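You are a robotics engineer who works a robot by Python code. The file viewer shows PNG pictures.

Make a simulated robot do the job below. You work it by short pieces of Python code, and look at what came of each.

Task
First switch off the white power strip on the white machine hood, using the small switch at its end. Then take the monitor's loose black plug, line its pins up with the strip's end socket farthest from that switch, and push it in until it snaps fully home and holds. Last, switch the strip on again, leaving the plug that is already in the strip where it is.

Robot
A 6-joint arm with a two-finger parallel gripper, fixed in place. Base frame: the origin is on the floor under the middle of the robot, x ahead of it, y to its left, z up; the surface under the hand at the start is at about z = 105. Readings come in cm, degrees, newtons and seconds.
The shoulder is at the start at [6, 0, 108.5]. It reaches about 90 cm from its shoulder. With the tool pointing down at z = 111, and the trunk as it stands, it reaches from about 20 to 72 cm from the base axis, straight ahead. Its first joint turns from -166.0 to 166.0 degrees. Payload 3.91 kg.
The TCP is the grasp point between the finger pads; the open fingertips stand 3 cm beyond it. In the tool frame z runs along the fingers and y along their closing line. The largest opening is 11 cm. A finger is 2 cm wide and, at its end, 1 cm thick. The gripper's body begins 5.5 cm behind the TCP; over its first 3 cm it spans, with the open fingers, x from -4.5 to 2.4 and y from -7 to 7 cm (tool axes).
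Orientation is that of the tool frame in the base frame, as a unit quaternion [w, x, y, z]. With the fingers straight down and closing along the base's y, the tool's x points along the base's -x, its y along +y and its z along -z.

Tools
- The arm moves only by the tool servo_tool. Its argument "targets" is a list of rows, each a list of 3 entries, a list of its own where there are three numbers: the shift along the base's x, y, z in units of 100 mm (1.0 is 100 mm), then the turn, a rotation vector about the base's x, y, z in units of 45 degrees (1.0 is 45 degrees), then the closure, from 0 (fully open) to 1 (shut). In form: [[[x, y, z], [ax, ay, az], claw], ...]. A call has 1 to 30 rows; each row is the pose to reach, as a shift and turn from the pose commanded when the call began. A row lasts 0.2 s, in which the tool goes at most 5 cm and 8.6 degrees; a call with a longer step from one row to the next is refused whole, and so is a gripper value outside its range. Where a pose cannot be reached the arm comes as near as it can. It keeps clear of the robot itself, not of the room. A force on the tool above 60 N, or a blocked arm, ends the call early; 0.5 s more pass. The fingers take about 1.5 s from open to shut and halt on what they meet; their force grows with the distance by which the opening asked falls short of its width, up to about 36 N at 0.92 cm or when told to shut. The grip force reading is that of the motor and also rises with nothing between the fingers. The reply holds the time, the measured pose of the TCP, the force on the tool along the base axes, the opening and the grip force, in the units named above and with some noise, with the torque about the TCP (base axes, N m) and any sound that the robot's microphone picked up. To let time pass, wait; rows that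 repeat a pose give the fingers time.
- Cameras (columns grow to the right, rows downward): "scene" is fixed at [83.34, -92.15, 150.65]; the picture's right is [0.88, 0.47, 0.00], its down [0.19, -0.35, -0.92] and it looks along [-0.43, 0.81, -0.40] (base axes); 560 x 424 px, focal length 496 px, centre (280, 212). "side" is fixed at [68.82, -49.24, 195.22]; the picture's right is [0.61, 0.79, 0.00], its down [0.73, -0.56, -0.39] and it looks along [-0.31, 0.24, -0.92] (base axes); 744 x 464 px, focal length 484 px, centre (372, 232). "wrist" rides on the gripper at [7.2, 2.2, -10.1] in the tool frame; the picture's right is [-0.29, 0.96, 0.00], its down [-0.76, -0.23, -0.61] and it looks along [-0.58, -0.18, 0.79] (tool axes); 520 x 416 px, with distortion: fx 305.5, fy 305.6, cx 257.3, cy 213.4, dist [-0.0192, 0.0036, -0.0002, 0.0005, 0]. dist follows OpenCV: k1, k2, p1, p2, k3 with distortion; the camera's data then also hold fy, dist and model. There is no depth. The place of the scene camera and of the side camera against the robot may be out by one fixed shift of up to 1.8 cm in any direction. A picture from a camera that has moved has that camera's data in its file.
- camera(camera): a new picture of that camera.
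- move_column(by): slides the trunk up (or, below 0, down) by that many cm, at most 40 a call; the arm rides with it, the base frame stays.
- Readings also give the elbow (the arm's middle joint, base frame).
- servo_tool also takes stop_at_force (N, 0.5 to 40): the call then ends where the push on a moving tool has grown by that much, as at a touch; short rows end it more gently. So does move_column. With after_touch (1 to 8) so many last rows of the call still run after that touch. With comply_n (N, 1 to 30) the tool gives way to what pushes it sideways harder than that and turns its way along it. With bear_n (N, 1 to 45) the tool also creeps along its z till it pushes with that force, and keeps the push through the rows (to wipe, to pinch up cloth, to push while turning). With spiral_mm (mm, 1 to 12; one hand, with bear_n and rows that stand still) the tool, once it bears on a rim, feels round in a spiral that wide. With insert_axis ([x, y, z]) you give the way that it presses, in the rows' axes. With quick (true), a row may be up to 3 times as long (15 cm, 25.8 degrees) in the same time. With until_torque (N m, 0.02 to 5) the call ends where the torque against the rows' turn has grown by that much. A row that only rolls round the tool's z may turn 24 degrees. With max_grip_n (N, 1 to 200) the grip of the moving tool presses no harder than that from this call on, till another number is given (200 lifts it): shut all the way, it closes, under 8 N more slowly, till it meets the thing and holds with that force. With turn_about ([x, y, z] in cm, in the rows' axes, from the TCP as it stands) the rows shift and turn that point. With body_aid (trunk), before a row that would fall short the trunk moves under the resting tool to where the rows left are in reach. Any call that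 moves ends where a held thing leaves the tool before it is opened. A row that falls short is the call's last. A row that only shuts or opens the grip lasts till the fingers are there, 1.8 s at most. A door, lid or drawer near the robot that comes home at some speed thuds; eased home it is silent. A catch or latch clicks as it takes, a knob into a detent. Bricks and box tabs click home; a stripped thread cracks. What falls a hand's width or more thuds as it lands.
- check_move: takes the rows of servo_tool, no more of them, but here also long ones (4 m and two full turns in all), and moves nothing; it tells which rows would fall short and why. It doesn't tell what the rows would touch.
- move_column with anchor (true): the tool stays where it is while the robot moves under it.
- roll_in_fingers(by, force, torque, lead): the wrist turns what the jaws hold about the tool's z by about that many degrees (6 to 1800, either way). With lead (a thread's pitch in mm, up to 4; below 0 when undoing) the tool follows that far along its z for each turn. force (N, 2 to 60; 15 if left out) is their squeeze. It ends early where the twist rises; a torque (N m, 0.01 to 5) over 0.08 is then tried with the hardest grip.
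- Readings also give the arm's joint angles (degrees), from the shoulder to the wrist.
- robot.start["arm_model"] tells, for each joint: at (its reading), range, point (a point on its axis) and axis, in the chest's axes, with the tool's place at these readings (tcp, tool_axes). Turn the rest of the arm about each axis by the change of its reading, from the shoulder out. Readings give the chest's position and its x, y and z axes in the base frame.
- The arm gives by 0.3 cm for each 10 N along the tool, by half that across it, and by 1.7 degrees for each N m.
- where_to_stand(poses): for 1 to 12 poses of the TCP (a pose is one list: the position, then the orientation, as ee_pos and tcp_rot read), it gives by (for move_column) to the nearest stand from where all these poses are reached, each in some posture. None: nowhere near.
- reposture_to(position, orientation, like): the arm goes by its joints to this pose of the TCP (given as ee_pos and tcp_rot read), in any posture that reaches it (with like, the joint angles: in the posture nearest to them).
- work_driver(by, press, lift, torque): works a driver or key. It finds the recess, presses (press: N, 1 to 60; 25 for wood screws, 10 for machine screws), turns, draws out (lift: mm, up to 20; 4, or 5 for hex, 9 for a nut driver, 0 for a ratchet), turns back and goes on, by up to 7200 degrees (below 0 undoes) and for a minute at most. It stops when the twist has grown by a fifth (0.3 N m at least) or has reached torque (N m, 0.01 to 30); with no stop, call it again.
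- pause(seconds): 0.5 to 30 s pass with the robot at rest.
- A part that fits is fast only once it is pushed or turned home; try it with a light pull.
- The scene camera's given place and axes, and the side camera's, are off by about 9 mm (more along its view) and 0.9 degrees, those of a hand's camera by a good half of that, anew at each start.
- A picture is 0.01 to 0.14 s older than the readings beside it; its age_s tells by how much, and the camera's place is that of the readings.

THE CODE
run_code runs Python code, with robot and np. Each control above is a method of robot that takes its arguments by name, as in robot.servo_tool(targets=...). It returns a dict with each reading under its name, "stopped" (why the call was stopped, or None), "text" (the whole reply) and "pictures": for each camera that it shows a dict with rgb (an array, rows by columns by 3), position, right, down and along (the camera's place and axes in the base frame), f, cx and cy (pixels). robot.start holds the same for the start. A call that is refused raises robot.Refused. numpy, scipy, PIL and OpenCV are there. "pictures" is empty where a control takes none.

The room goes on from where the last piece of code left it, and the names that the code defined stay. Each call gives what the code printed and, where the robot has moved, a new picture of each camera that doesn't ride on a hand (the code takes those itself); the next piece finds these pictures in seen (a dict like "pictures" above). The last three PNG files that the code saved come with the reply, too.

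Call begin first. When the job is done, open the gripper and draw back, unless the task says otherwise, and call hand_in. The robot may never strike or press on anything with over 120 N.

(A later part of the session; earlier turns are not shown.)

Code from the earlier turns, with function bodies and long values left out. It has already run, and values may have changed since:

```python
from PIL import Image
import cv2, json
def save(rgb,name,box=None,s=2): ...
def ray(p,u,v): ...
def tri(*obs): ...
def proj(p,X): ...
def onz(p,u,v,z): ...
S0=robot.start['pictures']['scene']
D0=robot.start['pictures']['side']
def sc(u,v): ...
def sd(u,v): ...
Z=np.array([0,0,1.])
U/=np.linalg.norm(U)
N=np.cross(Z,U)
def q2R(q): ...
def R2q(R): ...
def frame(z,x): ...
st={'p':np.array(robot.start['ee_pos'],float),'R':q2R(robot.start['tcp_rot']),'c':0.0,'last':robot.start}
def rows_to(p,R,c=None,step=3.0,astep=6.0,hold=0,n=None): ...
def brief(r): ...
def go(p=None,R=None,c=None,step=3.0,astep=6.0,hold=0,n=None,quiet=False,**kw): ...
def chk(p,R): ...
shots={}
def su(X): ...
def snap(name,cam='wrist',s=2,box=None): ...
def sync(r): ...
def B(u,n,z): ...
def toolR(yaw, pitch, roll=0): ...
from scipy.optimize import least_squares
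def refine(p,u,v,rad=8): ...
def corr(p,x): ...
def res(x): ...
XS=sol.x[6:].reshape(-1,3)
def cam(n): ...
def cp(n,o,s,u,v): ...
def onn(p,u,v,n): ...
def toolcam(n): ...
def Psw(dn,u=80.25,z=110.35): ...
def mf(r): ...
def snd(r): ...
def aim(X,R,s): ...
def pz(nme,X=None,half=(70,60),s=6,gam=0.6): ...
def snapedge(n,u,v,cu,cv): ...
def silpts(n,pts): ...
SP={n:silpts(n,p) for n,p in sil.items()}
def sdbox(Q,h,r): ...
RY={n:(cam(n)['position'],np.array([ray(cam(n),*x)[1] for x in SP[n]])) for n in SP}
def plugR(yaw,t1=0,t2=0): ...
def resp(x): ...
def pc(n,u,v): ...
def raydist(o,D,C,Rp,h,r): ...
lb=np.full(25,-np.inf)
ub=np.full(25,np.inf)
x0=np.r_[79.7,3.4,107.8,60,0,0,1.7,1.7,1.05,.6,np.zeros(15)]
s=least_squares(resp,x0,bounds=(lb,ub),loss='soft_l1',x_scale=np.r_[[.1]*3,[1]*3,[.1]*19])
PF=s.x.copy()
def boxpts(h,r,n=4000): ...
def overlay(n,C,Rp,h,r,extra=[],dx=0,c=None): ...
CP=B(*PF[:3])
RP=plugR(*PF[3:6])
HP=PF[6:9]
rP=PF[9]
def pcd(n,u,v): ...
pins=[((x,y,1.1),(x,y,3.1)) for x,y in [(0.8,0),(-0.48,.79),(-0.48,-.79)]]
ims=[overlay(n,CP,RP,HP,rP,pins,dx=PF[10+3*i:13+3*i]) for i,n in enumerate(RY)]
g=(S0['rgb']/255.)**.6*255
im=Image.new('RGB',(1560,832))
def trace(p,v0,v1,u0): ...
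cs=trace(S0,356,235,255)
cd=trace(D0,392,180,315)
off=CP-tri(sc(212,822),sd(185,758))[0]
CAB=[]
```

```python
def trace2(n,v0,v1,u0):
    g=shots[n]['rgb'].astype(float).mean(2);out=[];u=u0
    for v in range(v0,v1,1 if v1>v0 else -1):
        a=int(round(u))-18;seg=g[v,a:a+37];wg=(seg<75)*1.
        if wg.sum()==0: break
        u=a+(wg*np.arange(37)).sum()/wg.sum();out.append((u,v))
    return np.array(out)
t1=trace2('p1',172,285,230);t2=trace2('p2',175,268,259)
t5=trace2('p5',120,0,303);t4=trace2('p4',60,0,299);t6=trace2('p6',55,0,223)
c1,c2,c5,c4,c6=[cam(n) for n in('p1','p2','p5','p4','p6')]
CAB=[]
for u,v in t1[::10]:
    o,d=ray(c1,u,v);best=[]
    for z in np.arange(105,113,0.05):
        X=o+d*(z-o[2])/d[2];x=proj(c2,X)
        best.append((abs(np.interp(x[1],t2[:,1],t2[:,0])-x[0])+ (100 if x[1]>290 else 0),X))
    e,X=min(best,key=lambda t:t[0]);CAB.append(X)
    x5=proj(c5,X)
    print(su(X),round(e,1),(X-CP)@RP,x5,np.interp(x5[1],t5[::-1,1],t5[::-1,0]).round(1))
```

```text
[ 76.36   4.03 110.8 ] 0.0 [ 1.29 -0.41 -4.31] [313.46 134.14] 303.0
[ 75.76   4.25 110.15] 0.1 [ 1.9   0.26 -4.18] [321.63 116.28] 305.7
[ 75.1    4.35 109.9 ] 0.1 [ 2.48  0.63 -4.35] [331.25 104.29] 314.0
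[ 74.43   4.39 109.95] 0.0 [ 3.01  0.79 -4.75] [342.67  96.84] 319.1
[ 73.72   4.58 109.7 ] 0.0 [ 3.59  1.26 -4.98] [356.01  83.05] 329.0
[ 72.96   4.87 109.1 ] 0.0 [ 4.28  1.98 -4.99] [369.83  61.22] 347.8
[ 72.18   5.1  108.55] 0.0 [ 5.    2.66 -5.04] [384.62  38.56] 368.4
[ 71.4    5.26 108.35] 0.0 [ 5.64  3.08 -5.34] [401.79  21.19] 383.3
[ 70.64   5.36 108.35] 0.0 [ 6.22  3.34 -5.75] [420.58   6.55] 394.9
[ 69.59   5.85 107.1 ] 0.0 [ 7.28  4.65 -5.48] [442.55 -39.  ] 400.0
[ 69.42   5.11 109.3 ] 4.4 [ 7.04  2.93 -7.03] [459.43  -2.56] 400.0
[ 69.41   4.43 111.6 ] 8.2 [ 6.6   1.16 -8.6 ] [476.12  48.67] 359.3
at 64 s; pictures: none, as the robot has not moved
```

```python
TH=18
th=np.radians(TH)
RG=frame(np.cos(th)*RP[:,2]-np.sin(th)*RP[:,0],RP[:,0])
tipP=CP+RP@np.array([-0.25,-0.1,0.35])
PG=tipP-3*RG[:,2]
print(su(PG),su(RG[:,2]),su(RG[:,1]))
for nm,q in {'body':(2.4,7,-5.5),'body2':(2.4,7,-8.5),'cam':(7.2,2.2,-10.1),'camlow':(9.5,4,-10),'tip':(1,3.2,3),'wrist':(0,0,-20.5)}.items(): print(nm,su(PG+RG@np.array(q)))
chk(PG,RG)
def clw(wd): return float(1-wd/11.0)
go(PG-RG[:,2]*7+Z*1.5,RG,c=clw(6),step=1.5,astep=5)
go(PG-RG[:,2]*5,RG,step=0.8,hold=3)
pz('g1',CP);save(shots['g1']['rgb'],'z1.png')
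im=overlay('g1',CP,RP,HP,rP,pins);cv2.imwrite('g1.png',im)
```

```text
[ 77.71   3.91 109.42] [ 0.74 -0.2  -0.65] [-0.24  0.82 -0.53]
body [ 70.46   9.42 107.95]
body2 [ 68.25  10.02 109.89]
cam [ 65.19   3.82 110.8 ]
camlow [ 63.37   4.02 108.51]
tip [ 78.52   5.38 105.24]
wrist [ 62.59   8.02 122.65]
every row is in reach
t 66.6 p [54.6, -48.21, 115.6] F [0.4, 0.2, -0.4] T [0.03, -0.03, -0.03] w 6.0 gf 0.0 J [40.2, 43.3, 0.0, 66.5, -36.1, 26.8, 3.2] stop None ["joints allow a turn about the tool's z of: [170.0, -170.0]"]
t 68.1 p [55.25, -49.5, 112.62] F [0.3, 0.3, -0.1] T [-0.01, 0.01, 0.0] w 6.0 gf 0.1 J [40.8, 47.5, 0.0, 64.4, -38.0, 24.9, 5.2] stop None ['mean force: [0.13, -0.33, 0.05]', "joints allow a turn about the tool's z of: [160.0, -180.0]"]
g1 [260.22 129.15] (190, 69)
at 68 s; pictures: scene, side, z1.png, g1.png
```

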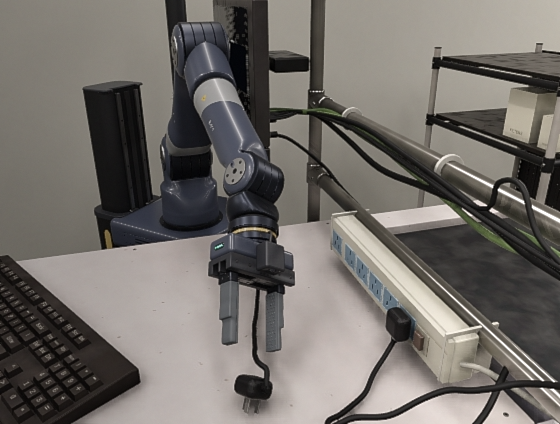

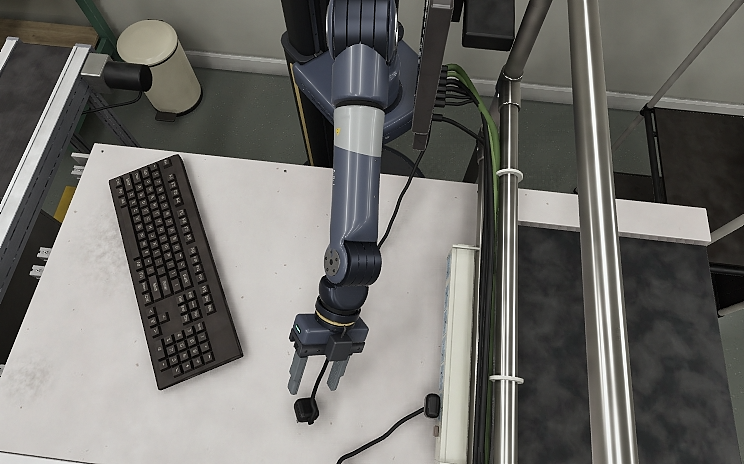

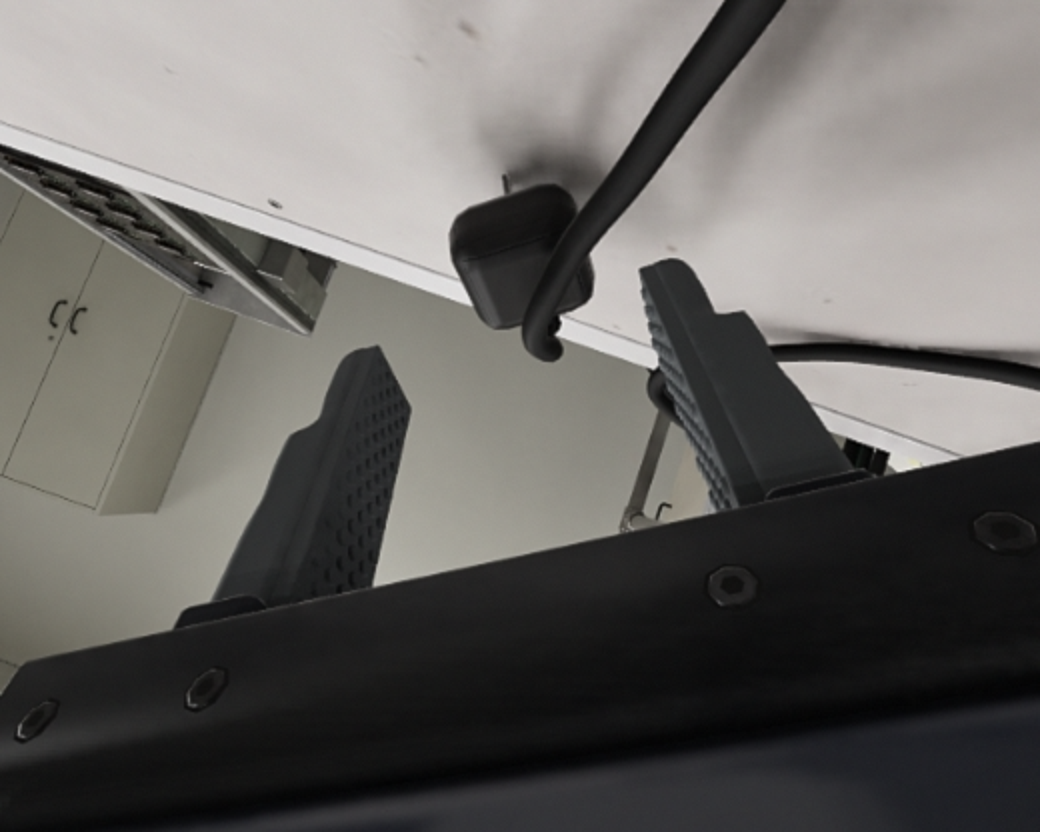

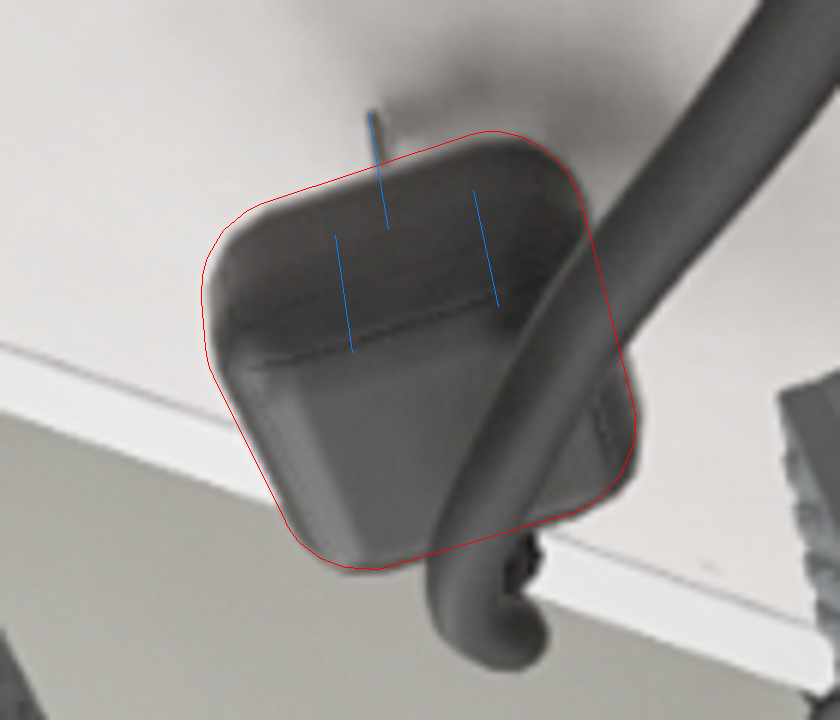

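```python
go(c=clw(4.7),n=1,hold=1)
go(PG-RG[:,2]*2,RG,step=0.5,hold=2,stop_at_force=3)
pz('g2',CP);cv2.imwrite('g2.png',overlay('g2',CP,RP,HP,rP,pins))
r=go(PG,RG,step=0.3,hold=3,stop_at_force=3)
print(su(r['ee_pos']),su(PG))
pz('g3',CP,half=(90,80),s=5);cv2.imwrite('g3.png',overlay('g3',CP,RP,HP,rP,pins))
save(robot.camera(camera='scene')['pictures']['scene']['rgb'],'z2.png',(200,324,310,424),8)
```

```text
t 69.3 p [55.23, -49.47, 112.66] F [-0.9, -0.3, -0.7] T [0.01, 0.0, -0.01] w 4.77 gf 0.0 J [40.8, 47.4, 0.0, 64.6, -38.6, 24.7, 5.8] stop None ['mean force: [0.11, 0.08, -0.09]', "joints allow a turn about the tool's z of: [160.0, -180.0]"]
t 71.3 p [56.48, -51.37, 110.89] F [-0.2, -0.1, 0.2] T [0.0, -0.01, -0.02] w 4.77 gf 0.0 J [41.5, 51.9, 0.0, 59.9, -37.3, 24.5, 4.1] stop None ['mean force: [0.03, 0.0, 0.05]', "joints allow a turn about the tool's z of: [170.0, -170.0]"]
g2 [262.79 151.16] (192, 91)
t 73.5 p [57.25, -52.84, 109.5] F [0.0, -0.3, 0.9] T [-0.01, -0.01, 0.0] w 4.77 gf 0.1 J [42.0, 55.4, 0.0, 55.9, -36.1, 24.7, 2.5] stop None ['mean force: [-0.05, 0.07, 0.29]', "joints allow a turn about the tool's z of: [170.0, -170.0]"]
[ 77.81   3.89 109.5 ] [ 77.71   3.91 109.42]
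g3 [264.11 172.82] (174, 92)
at 74 s; pictures: scene, side, g2.png, g3.png, z2.png
```

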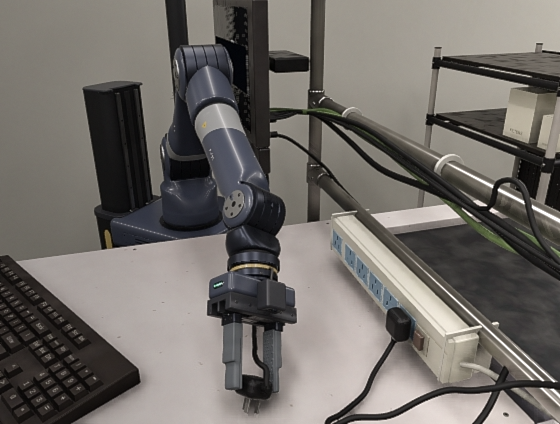

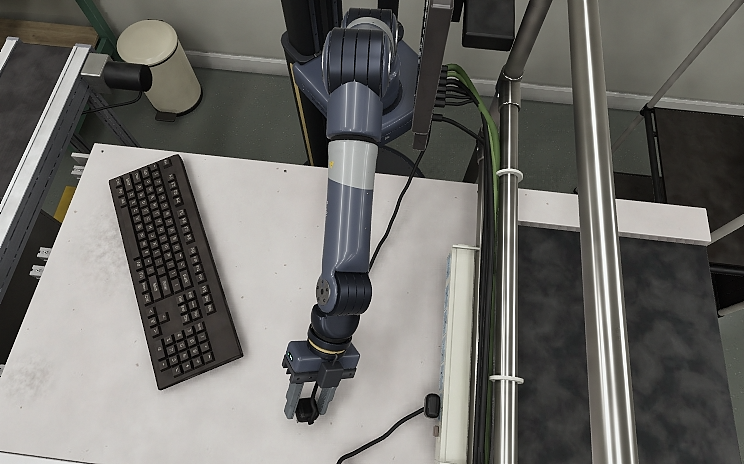

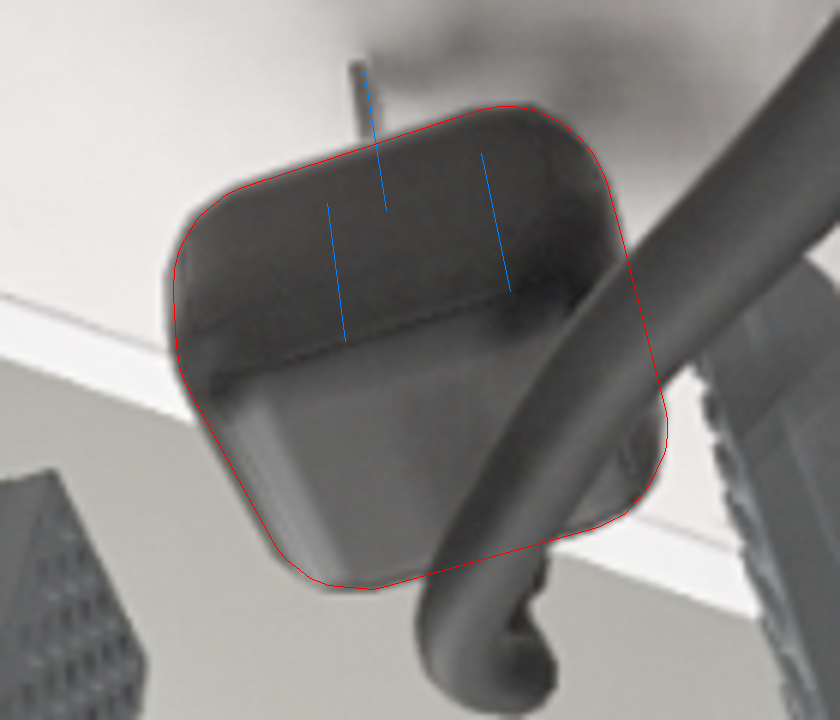

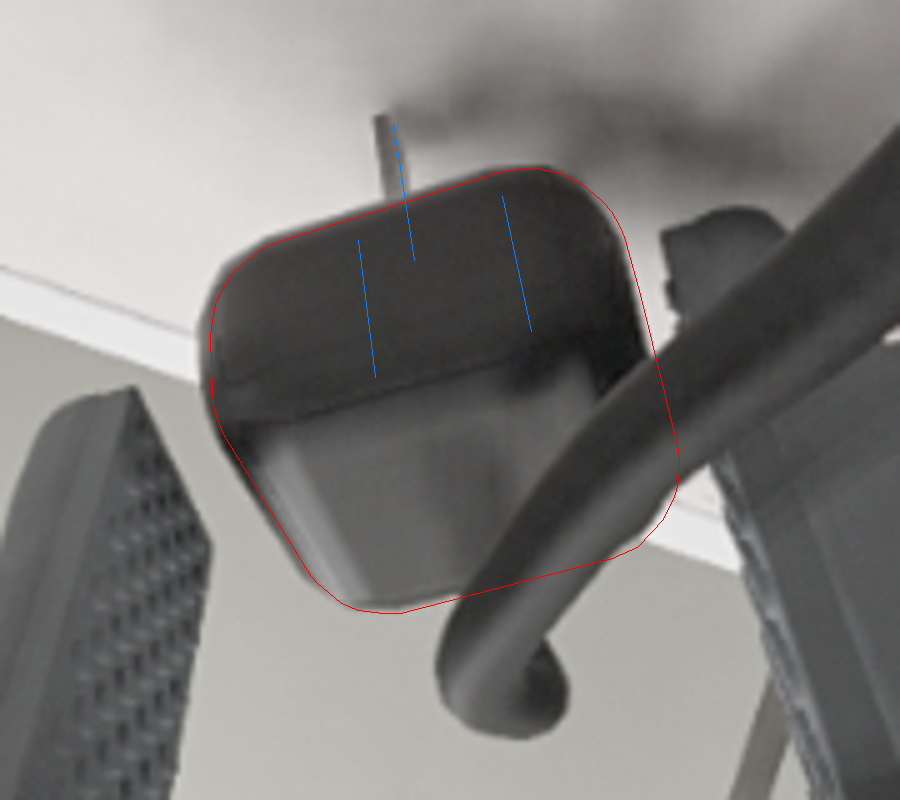

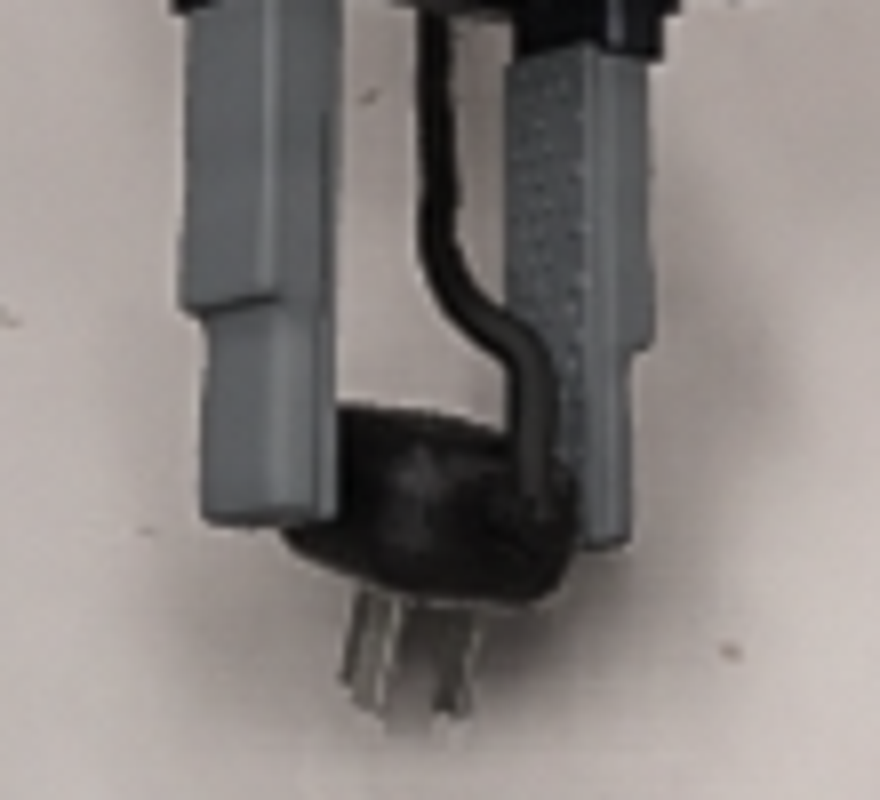

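```python
go(PG+RG[:,2]*0.15,RG,n=2,hold=2,stop_at_force=3)
go(c=1.0,n=1,hold=3,max_grip_n=7)
go(c=1.0,n=1,hold=3,max_grip_n=200)
pz('g4',CP,half=(90,80),s=5);cv2.imwrite('g4.png',overlay('g4',CP,RP,HP,rP,pins))
go(st['p']+Z*4-U*1.5,RG,step=0.6,hold=3)
pz('g5',st['p']+RG[:,2]*2.6,half=(90,80),s=5)
save(robot.camera(camera='scene')['pictures']['scene']['rgb'],'z2.png',(200,300,310,400),8)
```

```text
t 74.5 p [57.32, -52.99, 109.53] F [-0.2, 0.3, 0.4] T [-0.01, -0.01, -0.04] w 4.77 gf 0.1 J [42.0, 55.5, 0.0, 55.6, -35.9, 24.7, 2.2] stop None ['mean force: [0.14, -0.13, -0.18]', "joints allow a turn about the tool's z of: [170.0, -170.0]"]
t 76.3 p [57.32, -53.0, 109.57] F [-0.2, 0.7, -0.1] T [0.04, 0.03, 0.0] w 3.77 gf 8.0 J [42.0, 55.5, 0.0, 55.5, -35.3, 25.1, 1.6] stop None ['mean force: [0.02, 0.0, 0.08]', "joints allow a turn about the tool's z of: [170.0, -170.0]"]
t 77.2 p [57.35, -52.99, 109.53] F [0.3, 0.9, 0.3] T [0.0, -0.01, -0.03] w 3.71 gf 35.4 J [42.0, 55.5, 0.0, 55.6, -35.9, 24.9, 2.2] stop None ['mean force: [0.15, -0.08, 0.21]', "joints allow a turn about the tool's z of: [170.0, -170.0]"]
g4 [263.1  170.34] (173, 90)
t 79.5 p [56.0, -51.78, 113.43] F [0.0, 0.9, 0.3] T [0.01, -0.02, 0.01] w 3.71 gf 34.6 J [41.9, 50.1, 0.0, 58.5, -33.0, 27.0, -1.0] stop None ['mean force: [-0.12, 0.24, -0.75]', "joints allow a turn about the tool's z of: [170.0, -170.0]"]
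g5 [261.36 176.78] (171, 96)
at 80 s; pictures: scene, side, g4.png, g5.png, z2.png
```

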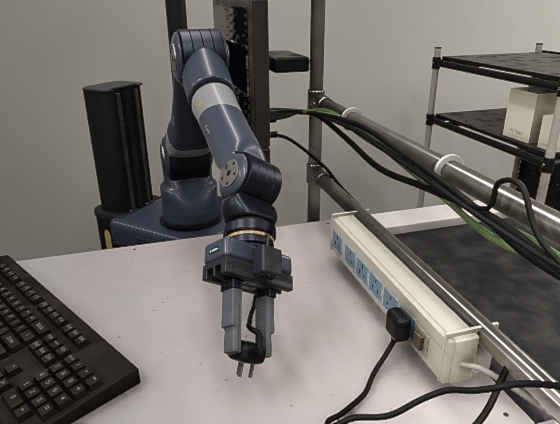

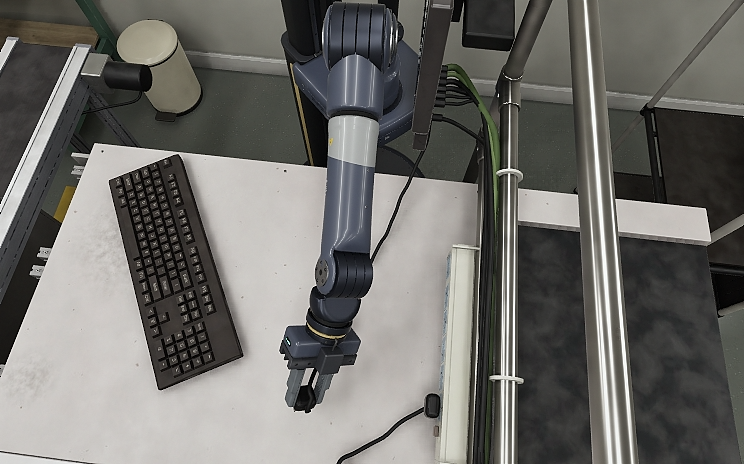

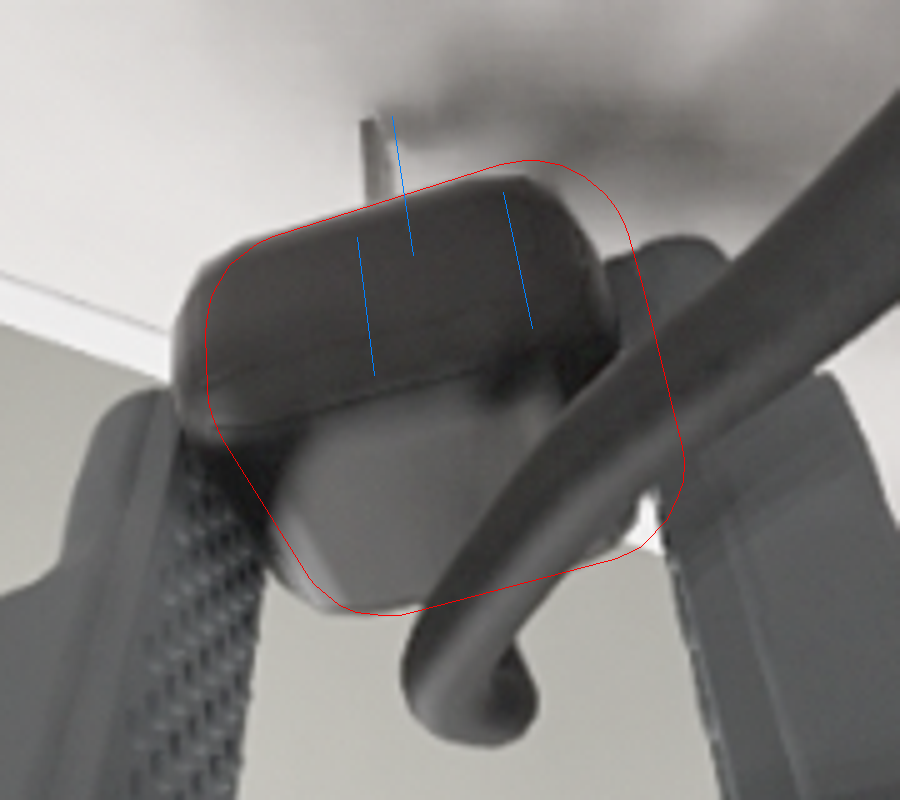

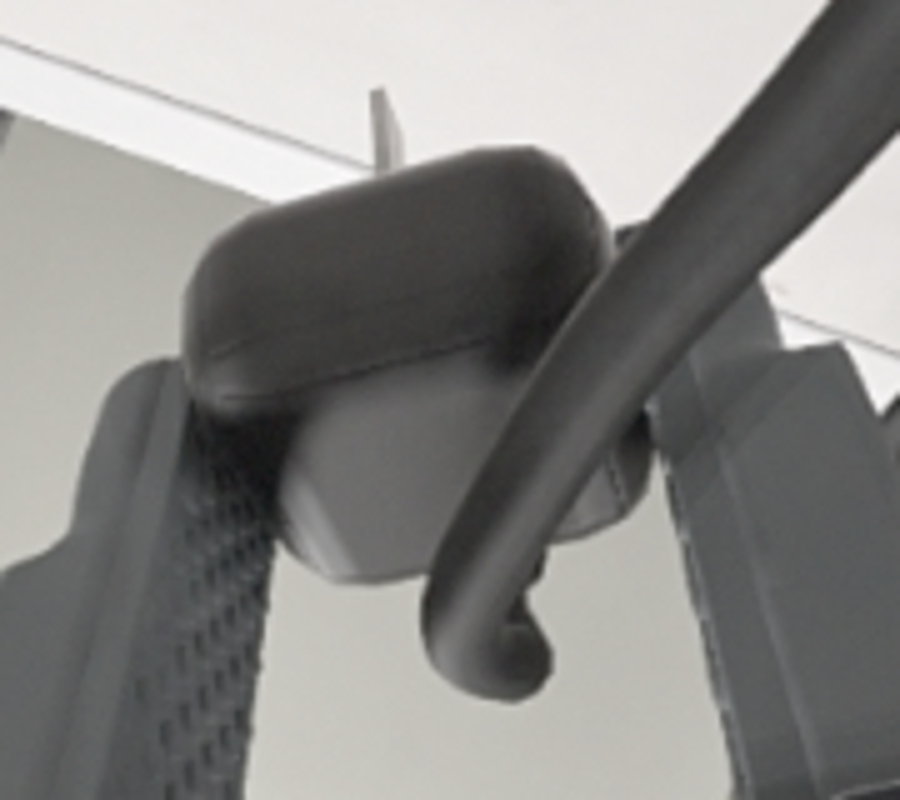

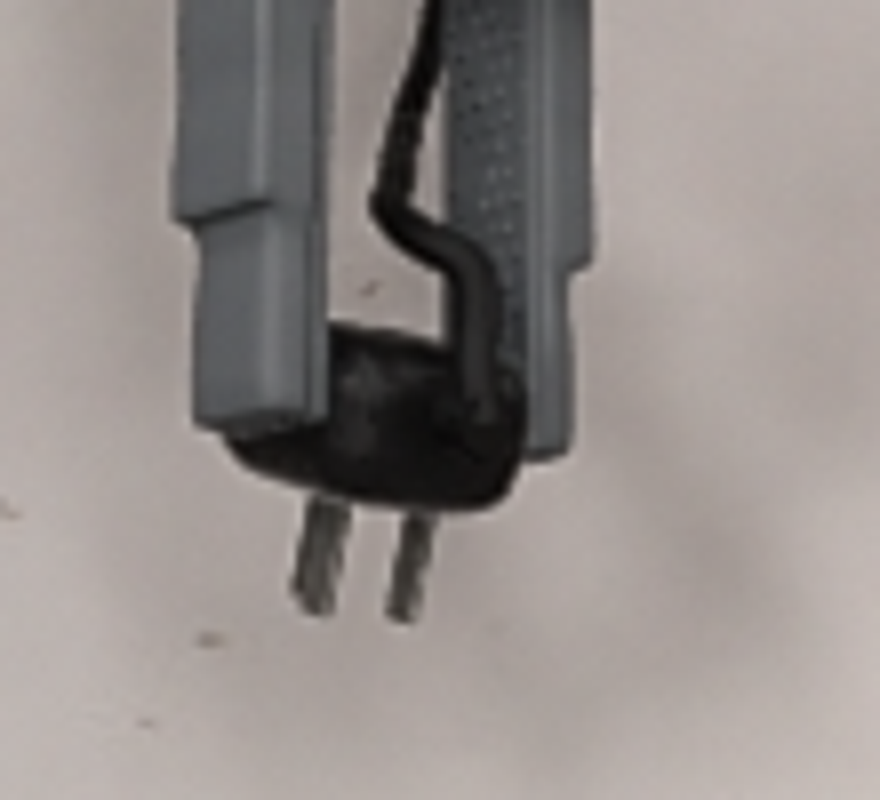

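```python
go(B(73,5,120),toolR(90,52,170),step=1.2,astep=5)
go(B(68,9,122),toolR(55,52,235),step=1.2,astep=5,hold=1)
snap('c1')
```

```text
t 81.4 p [54.38, -48.77, 120.05] F [-0.1, 0.2, -1.0] T [0.0, 0.0, 0.0] w 3.71 gf 35.2 J [44.9, 43.5, 0.0, 53.1, -0.6, 45.2, -8.8] stop None ["joints allow a turn about the tool's z of: [180.0, -160.0]"]
t 83.9 p [53.94, -42.38, 121.96] F [-0.1, -0.8, -0.5] T [-0.06, -0.03, -0.03] w 3.69 gf 33.9 J [48.5, 38.7, 0.0, 57.5, 27.6, 55.4, 7.0] stop None ["joints allow a turn about the tool's z of: [160.0, -180.0]"]
at 84 s; pictures: scene, side, c1.png
```

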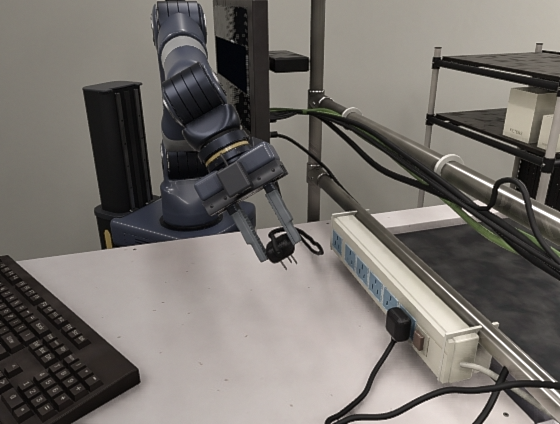

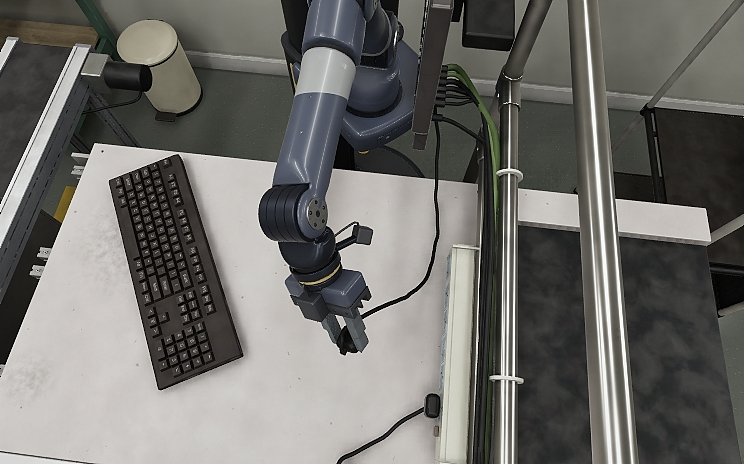

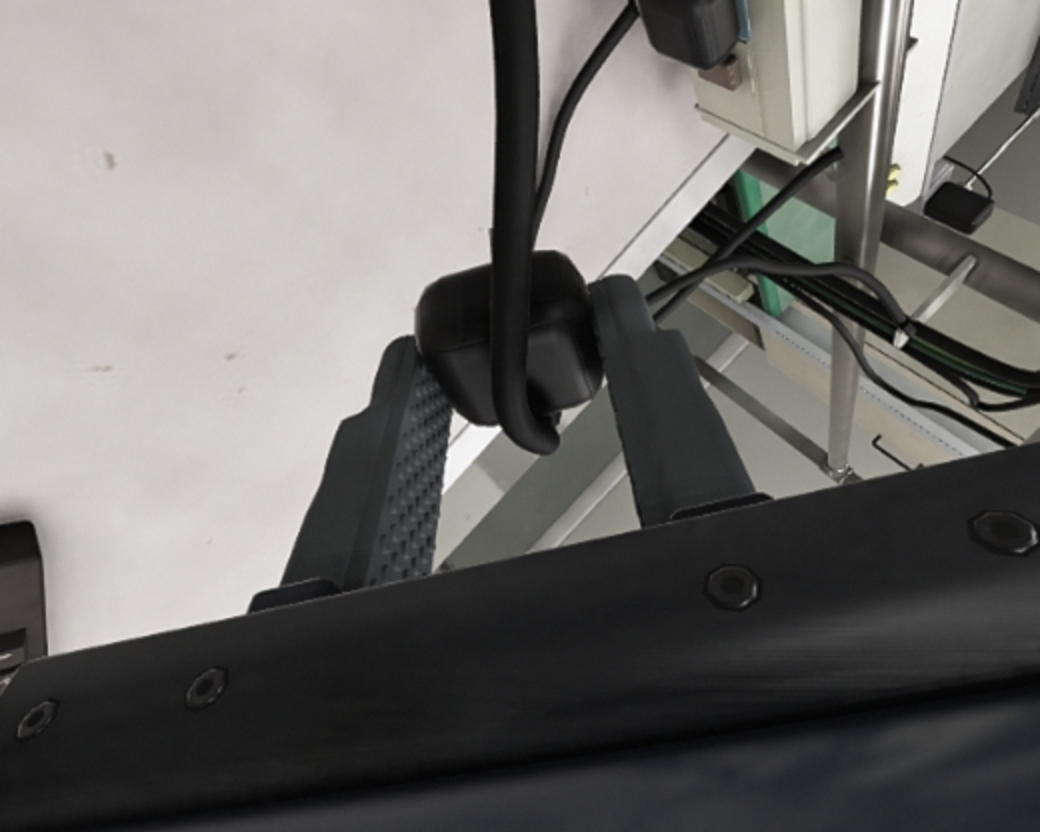

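```python
go(B(68,8,121),toolR(30,42,295),step=1.2,astep=5,hold=1)
a=robot.camera(camera='side')['pictures']['side']['rgb'];save(a,'z1.png',(250,100,550,420),3)
go(B(66,9,118),toolR(8,28,350),step=1.2,astep=5,hold=1)
snap('c2')
```

```text
t 86.3 p [53.15, -43.04, 121.17] F [-0.1, 0.5, -0.9] T [-0.04, 0.03, 0.03] w 3.69 gf 34.5 J [55.2, 45.5, 0.0, 51.7, 47.7, 69.9, 34.0] stop None ["joints allow a turn about the tool's z of: [130.0, -200.0]"]
t 88.9 p [52.65, -40.98, 118.14] F [-0.6, -1.1, -1.4] T [-0.08, 0.02, 0.02] w 3.69 gf 34.4 J [58.2, 55.9, 0.0, 45.6, 61.7, 88.9, 67.9] stop None ["joints allow a turn about the tool's z of: [100.0, -240.0]"]
at 89 s; pictures: scene, side, z1.png, c2.png
```

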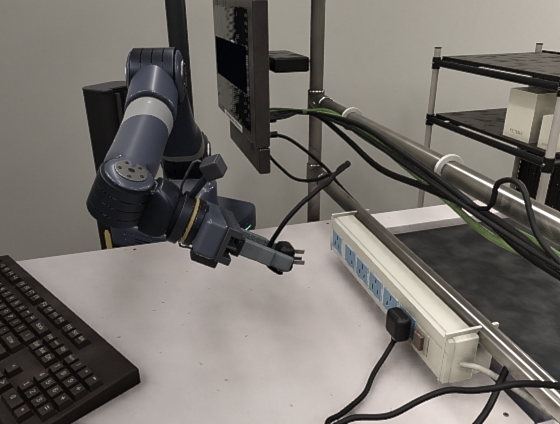

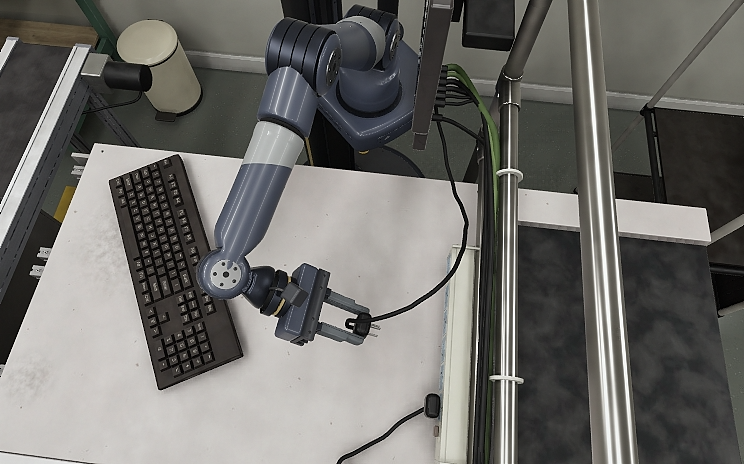

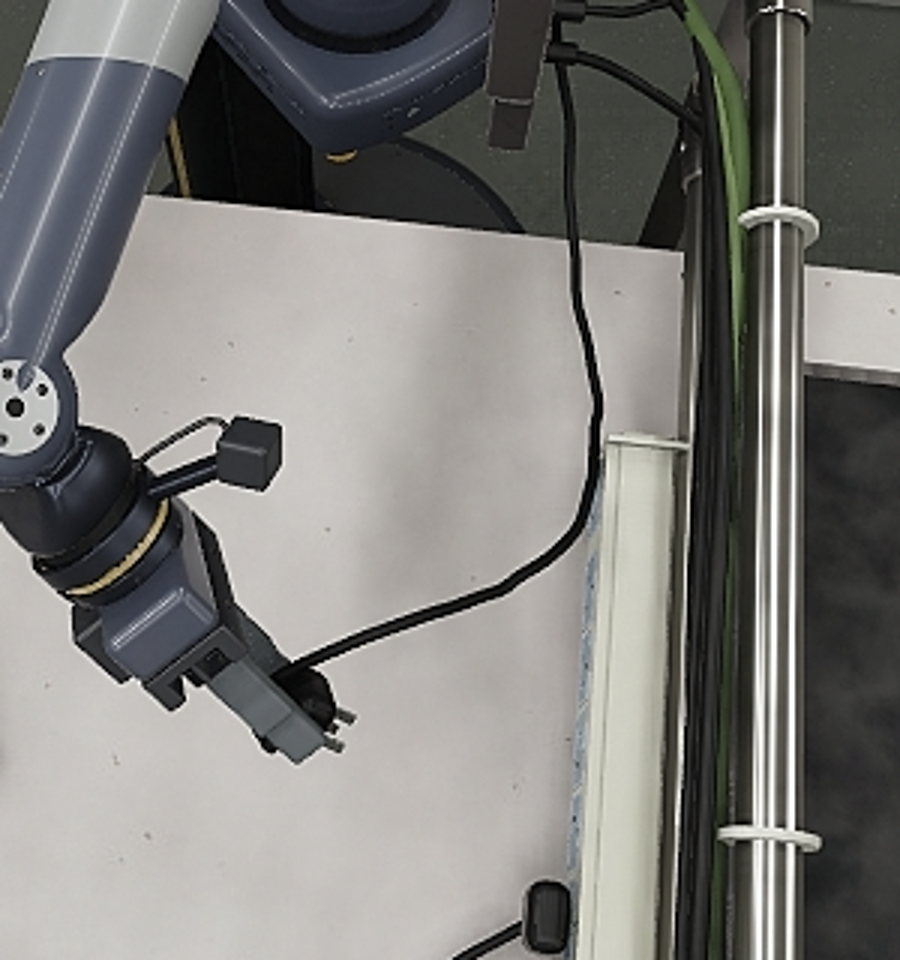

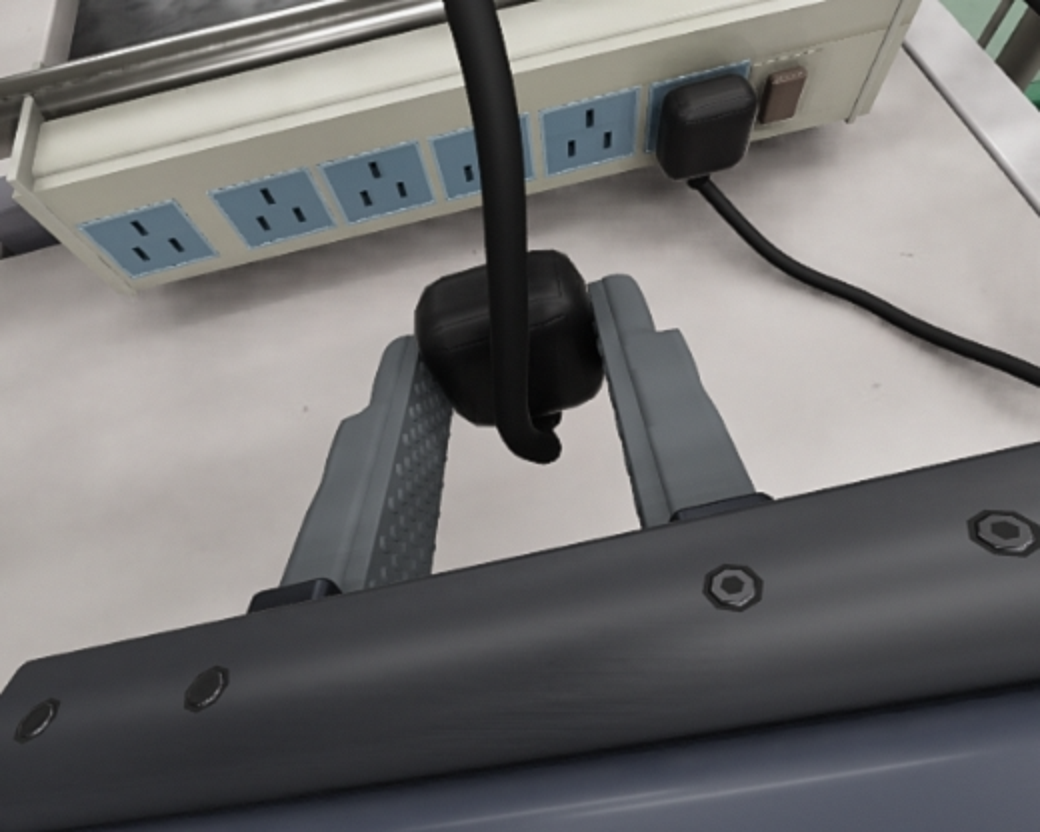

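```python
# refined strip axes from the slots
A=np.array([XS[3*k:3*k+3].mean(0) for k in range(5)])
dS=np.linalg.svd(A-A.mean(0))[2][0];dS*=np.sign(dS@U);print('strip dir',np.round(su(dS),4).tolist(),np.degrees(np.arctan2(dS@N,dS@U)),np.degrees(np.arcsin(dS[2])))
nS=np.linalg.svd(XS-XS.mean(0))[2][2];nS*=np.sign(nS@N);print('normal',np.round(su(nS),4).tolist())
RI=toolR(-1.0,18,0)
pt=np.array([0.13,0,2.55])
def Pin(u,n,z,R=None): return B(u,n,z)-(RI if R is None else R)@pt
chk(Pin(52.5,23.5,110.8),RI)
go(Pin(58,15,114),toolR(2,22,0),step=1.0,astep=4,hold=1)
a=robot.camera(camera='side')['pictures']['side']['rgb'];save(a,'z1.png',(250,100,550,420),3)
go(Pin(52.5,18.5,111),RI,step=0.8,hold=4,stop_at_force=8)
snap('c3')
```

```text
strip dir [0.9994, 0.0204, -0.0278] 1.1694541652081034 -1.5953932875530243
normal [-0.0203, 0.9998, 0.0017]
every row is in reach
t 91.8 p [49.53, -32.72, 114.86] F [0.8, -1.3, -0.2] T [0.0, 0.04, -0.03] w 3.69 gf 34.4 J [57.0, 49.3, 0.0, 67.8, 66.1, 87.9, 61.8] stop None ["joints allow a turn about the tool's z of: [110.0, -230.0]"]
t 96.0 p [48.3, -26.42, 111.82] F [0.1, -0.5, -0.9] T [0.0, 0.0, 0.02] w 3.69 gf 34.4 J [54.6, 47.1, 0.0, 81.1, 69.5, 86.2, 50.8] stop None ['mean force: [0.04, -0.09, -0.87]', "joints allow a turn about the tool's z of: [120.0, -220.0]"]
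at 96 s; pictures: scene, side, z1.png, c3.png
```

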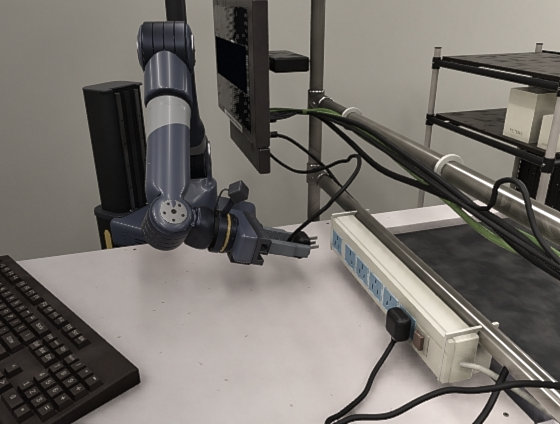

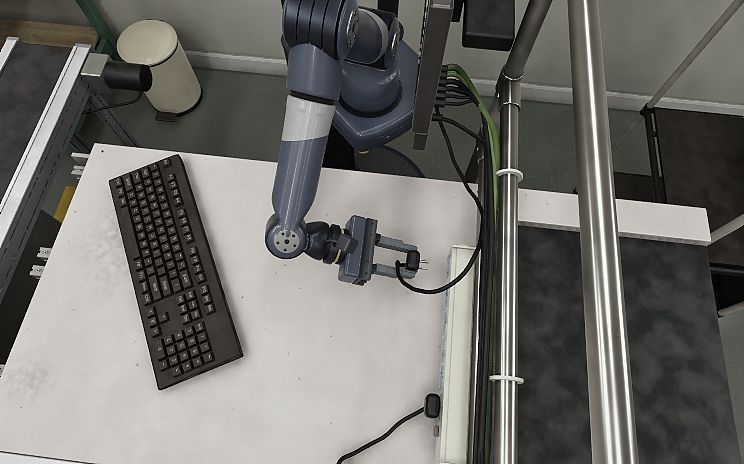

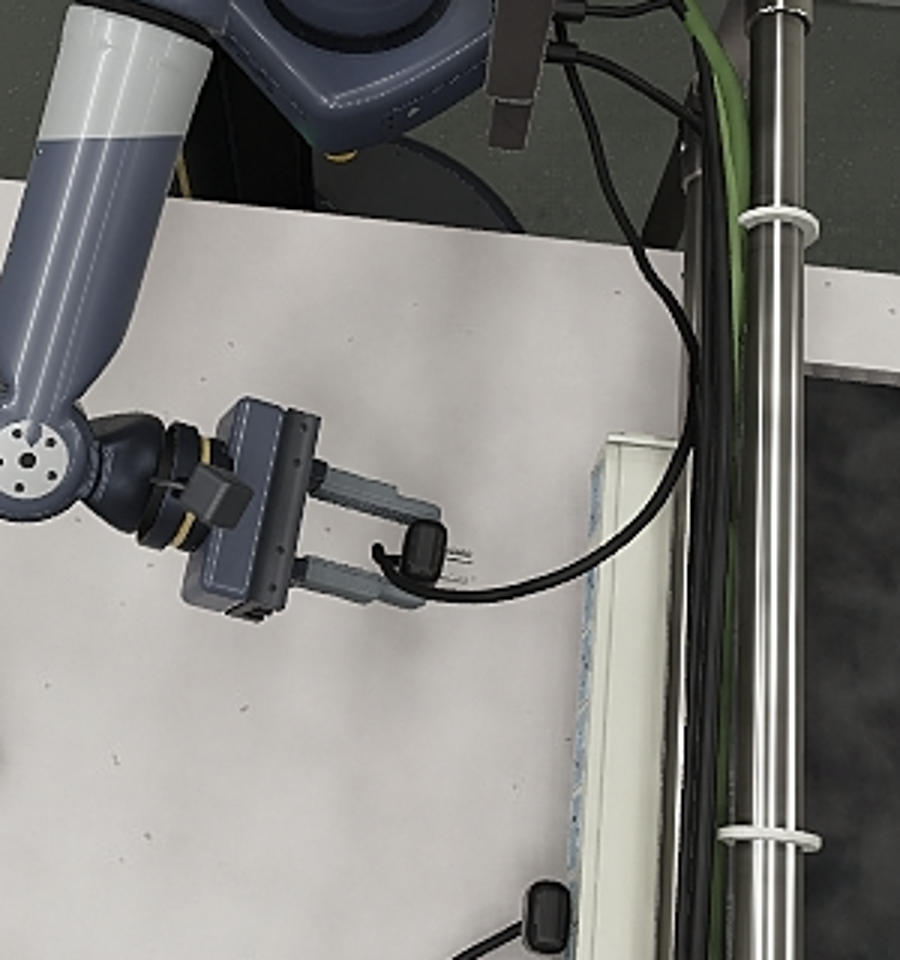

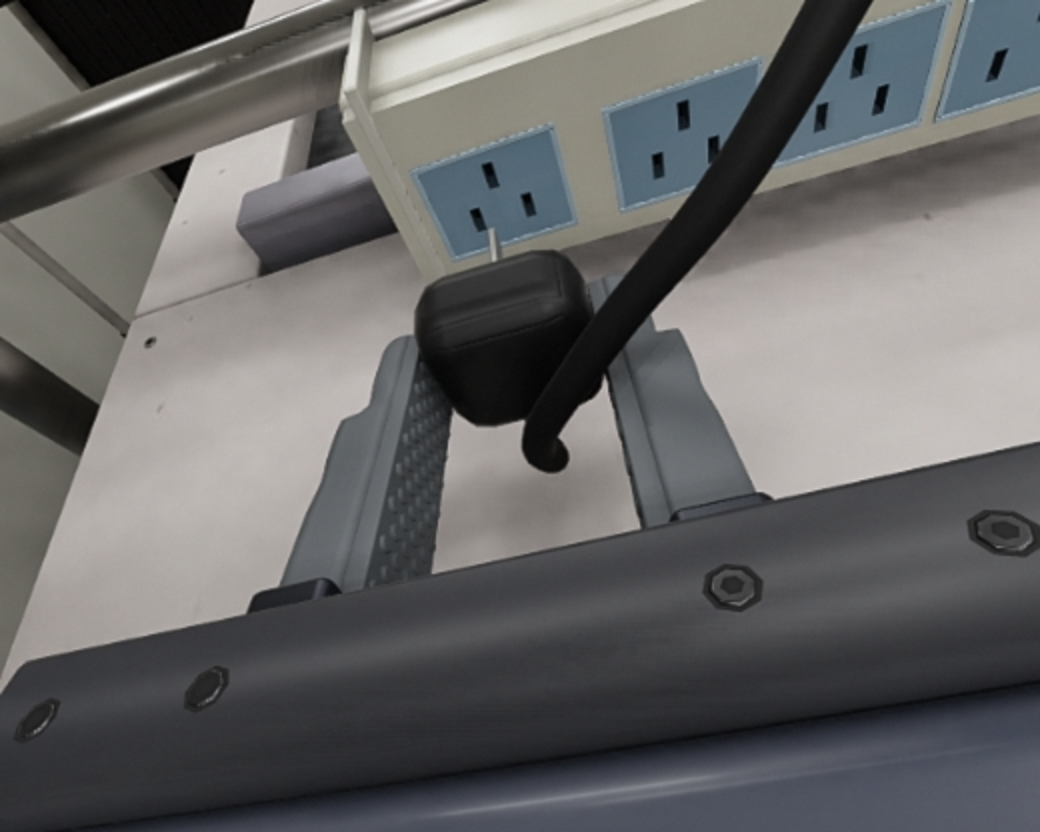

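```python
shots['c3']['o']=(190,50);shots['c3']['s']=6
g=(shots['c3']['rgb']/255.)**0.7*255
save(g,'c3.png',(190,50,330,230),6)
save(robot.camera(camera='scene')['pictures']['scene']['rgb'],'z2.png',(260,205,370,285),10)
save(robot.camera(camera='side')['pictures']['side']['rgb'],'z1.png',(380,230,480,305),10)
```

```text
at 96 s; pictures: c3.png, z2.png, z1.png
```

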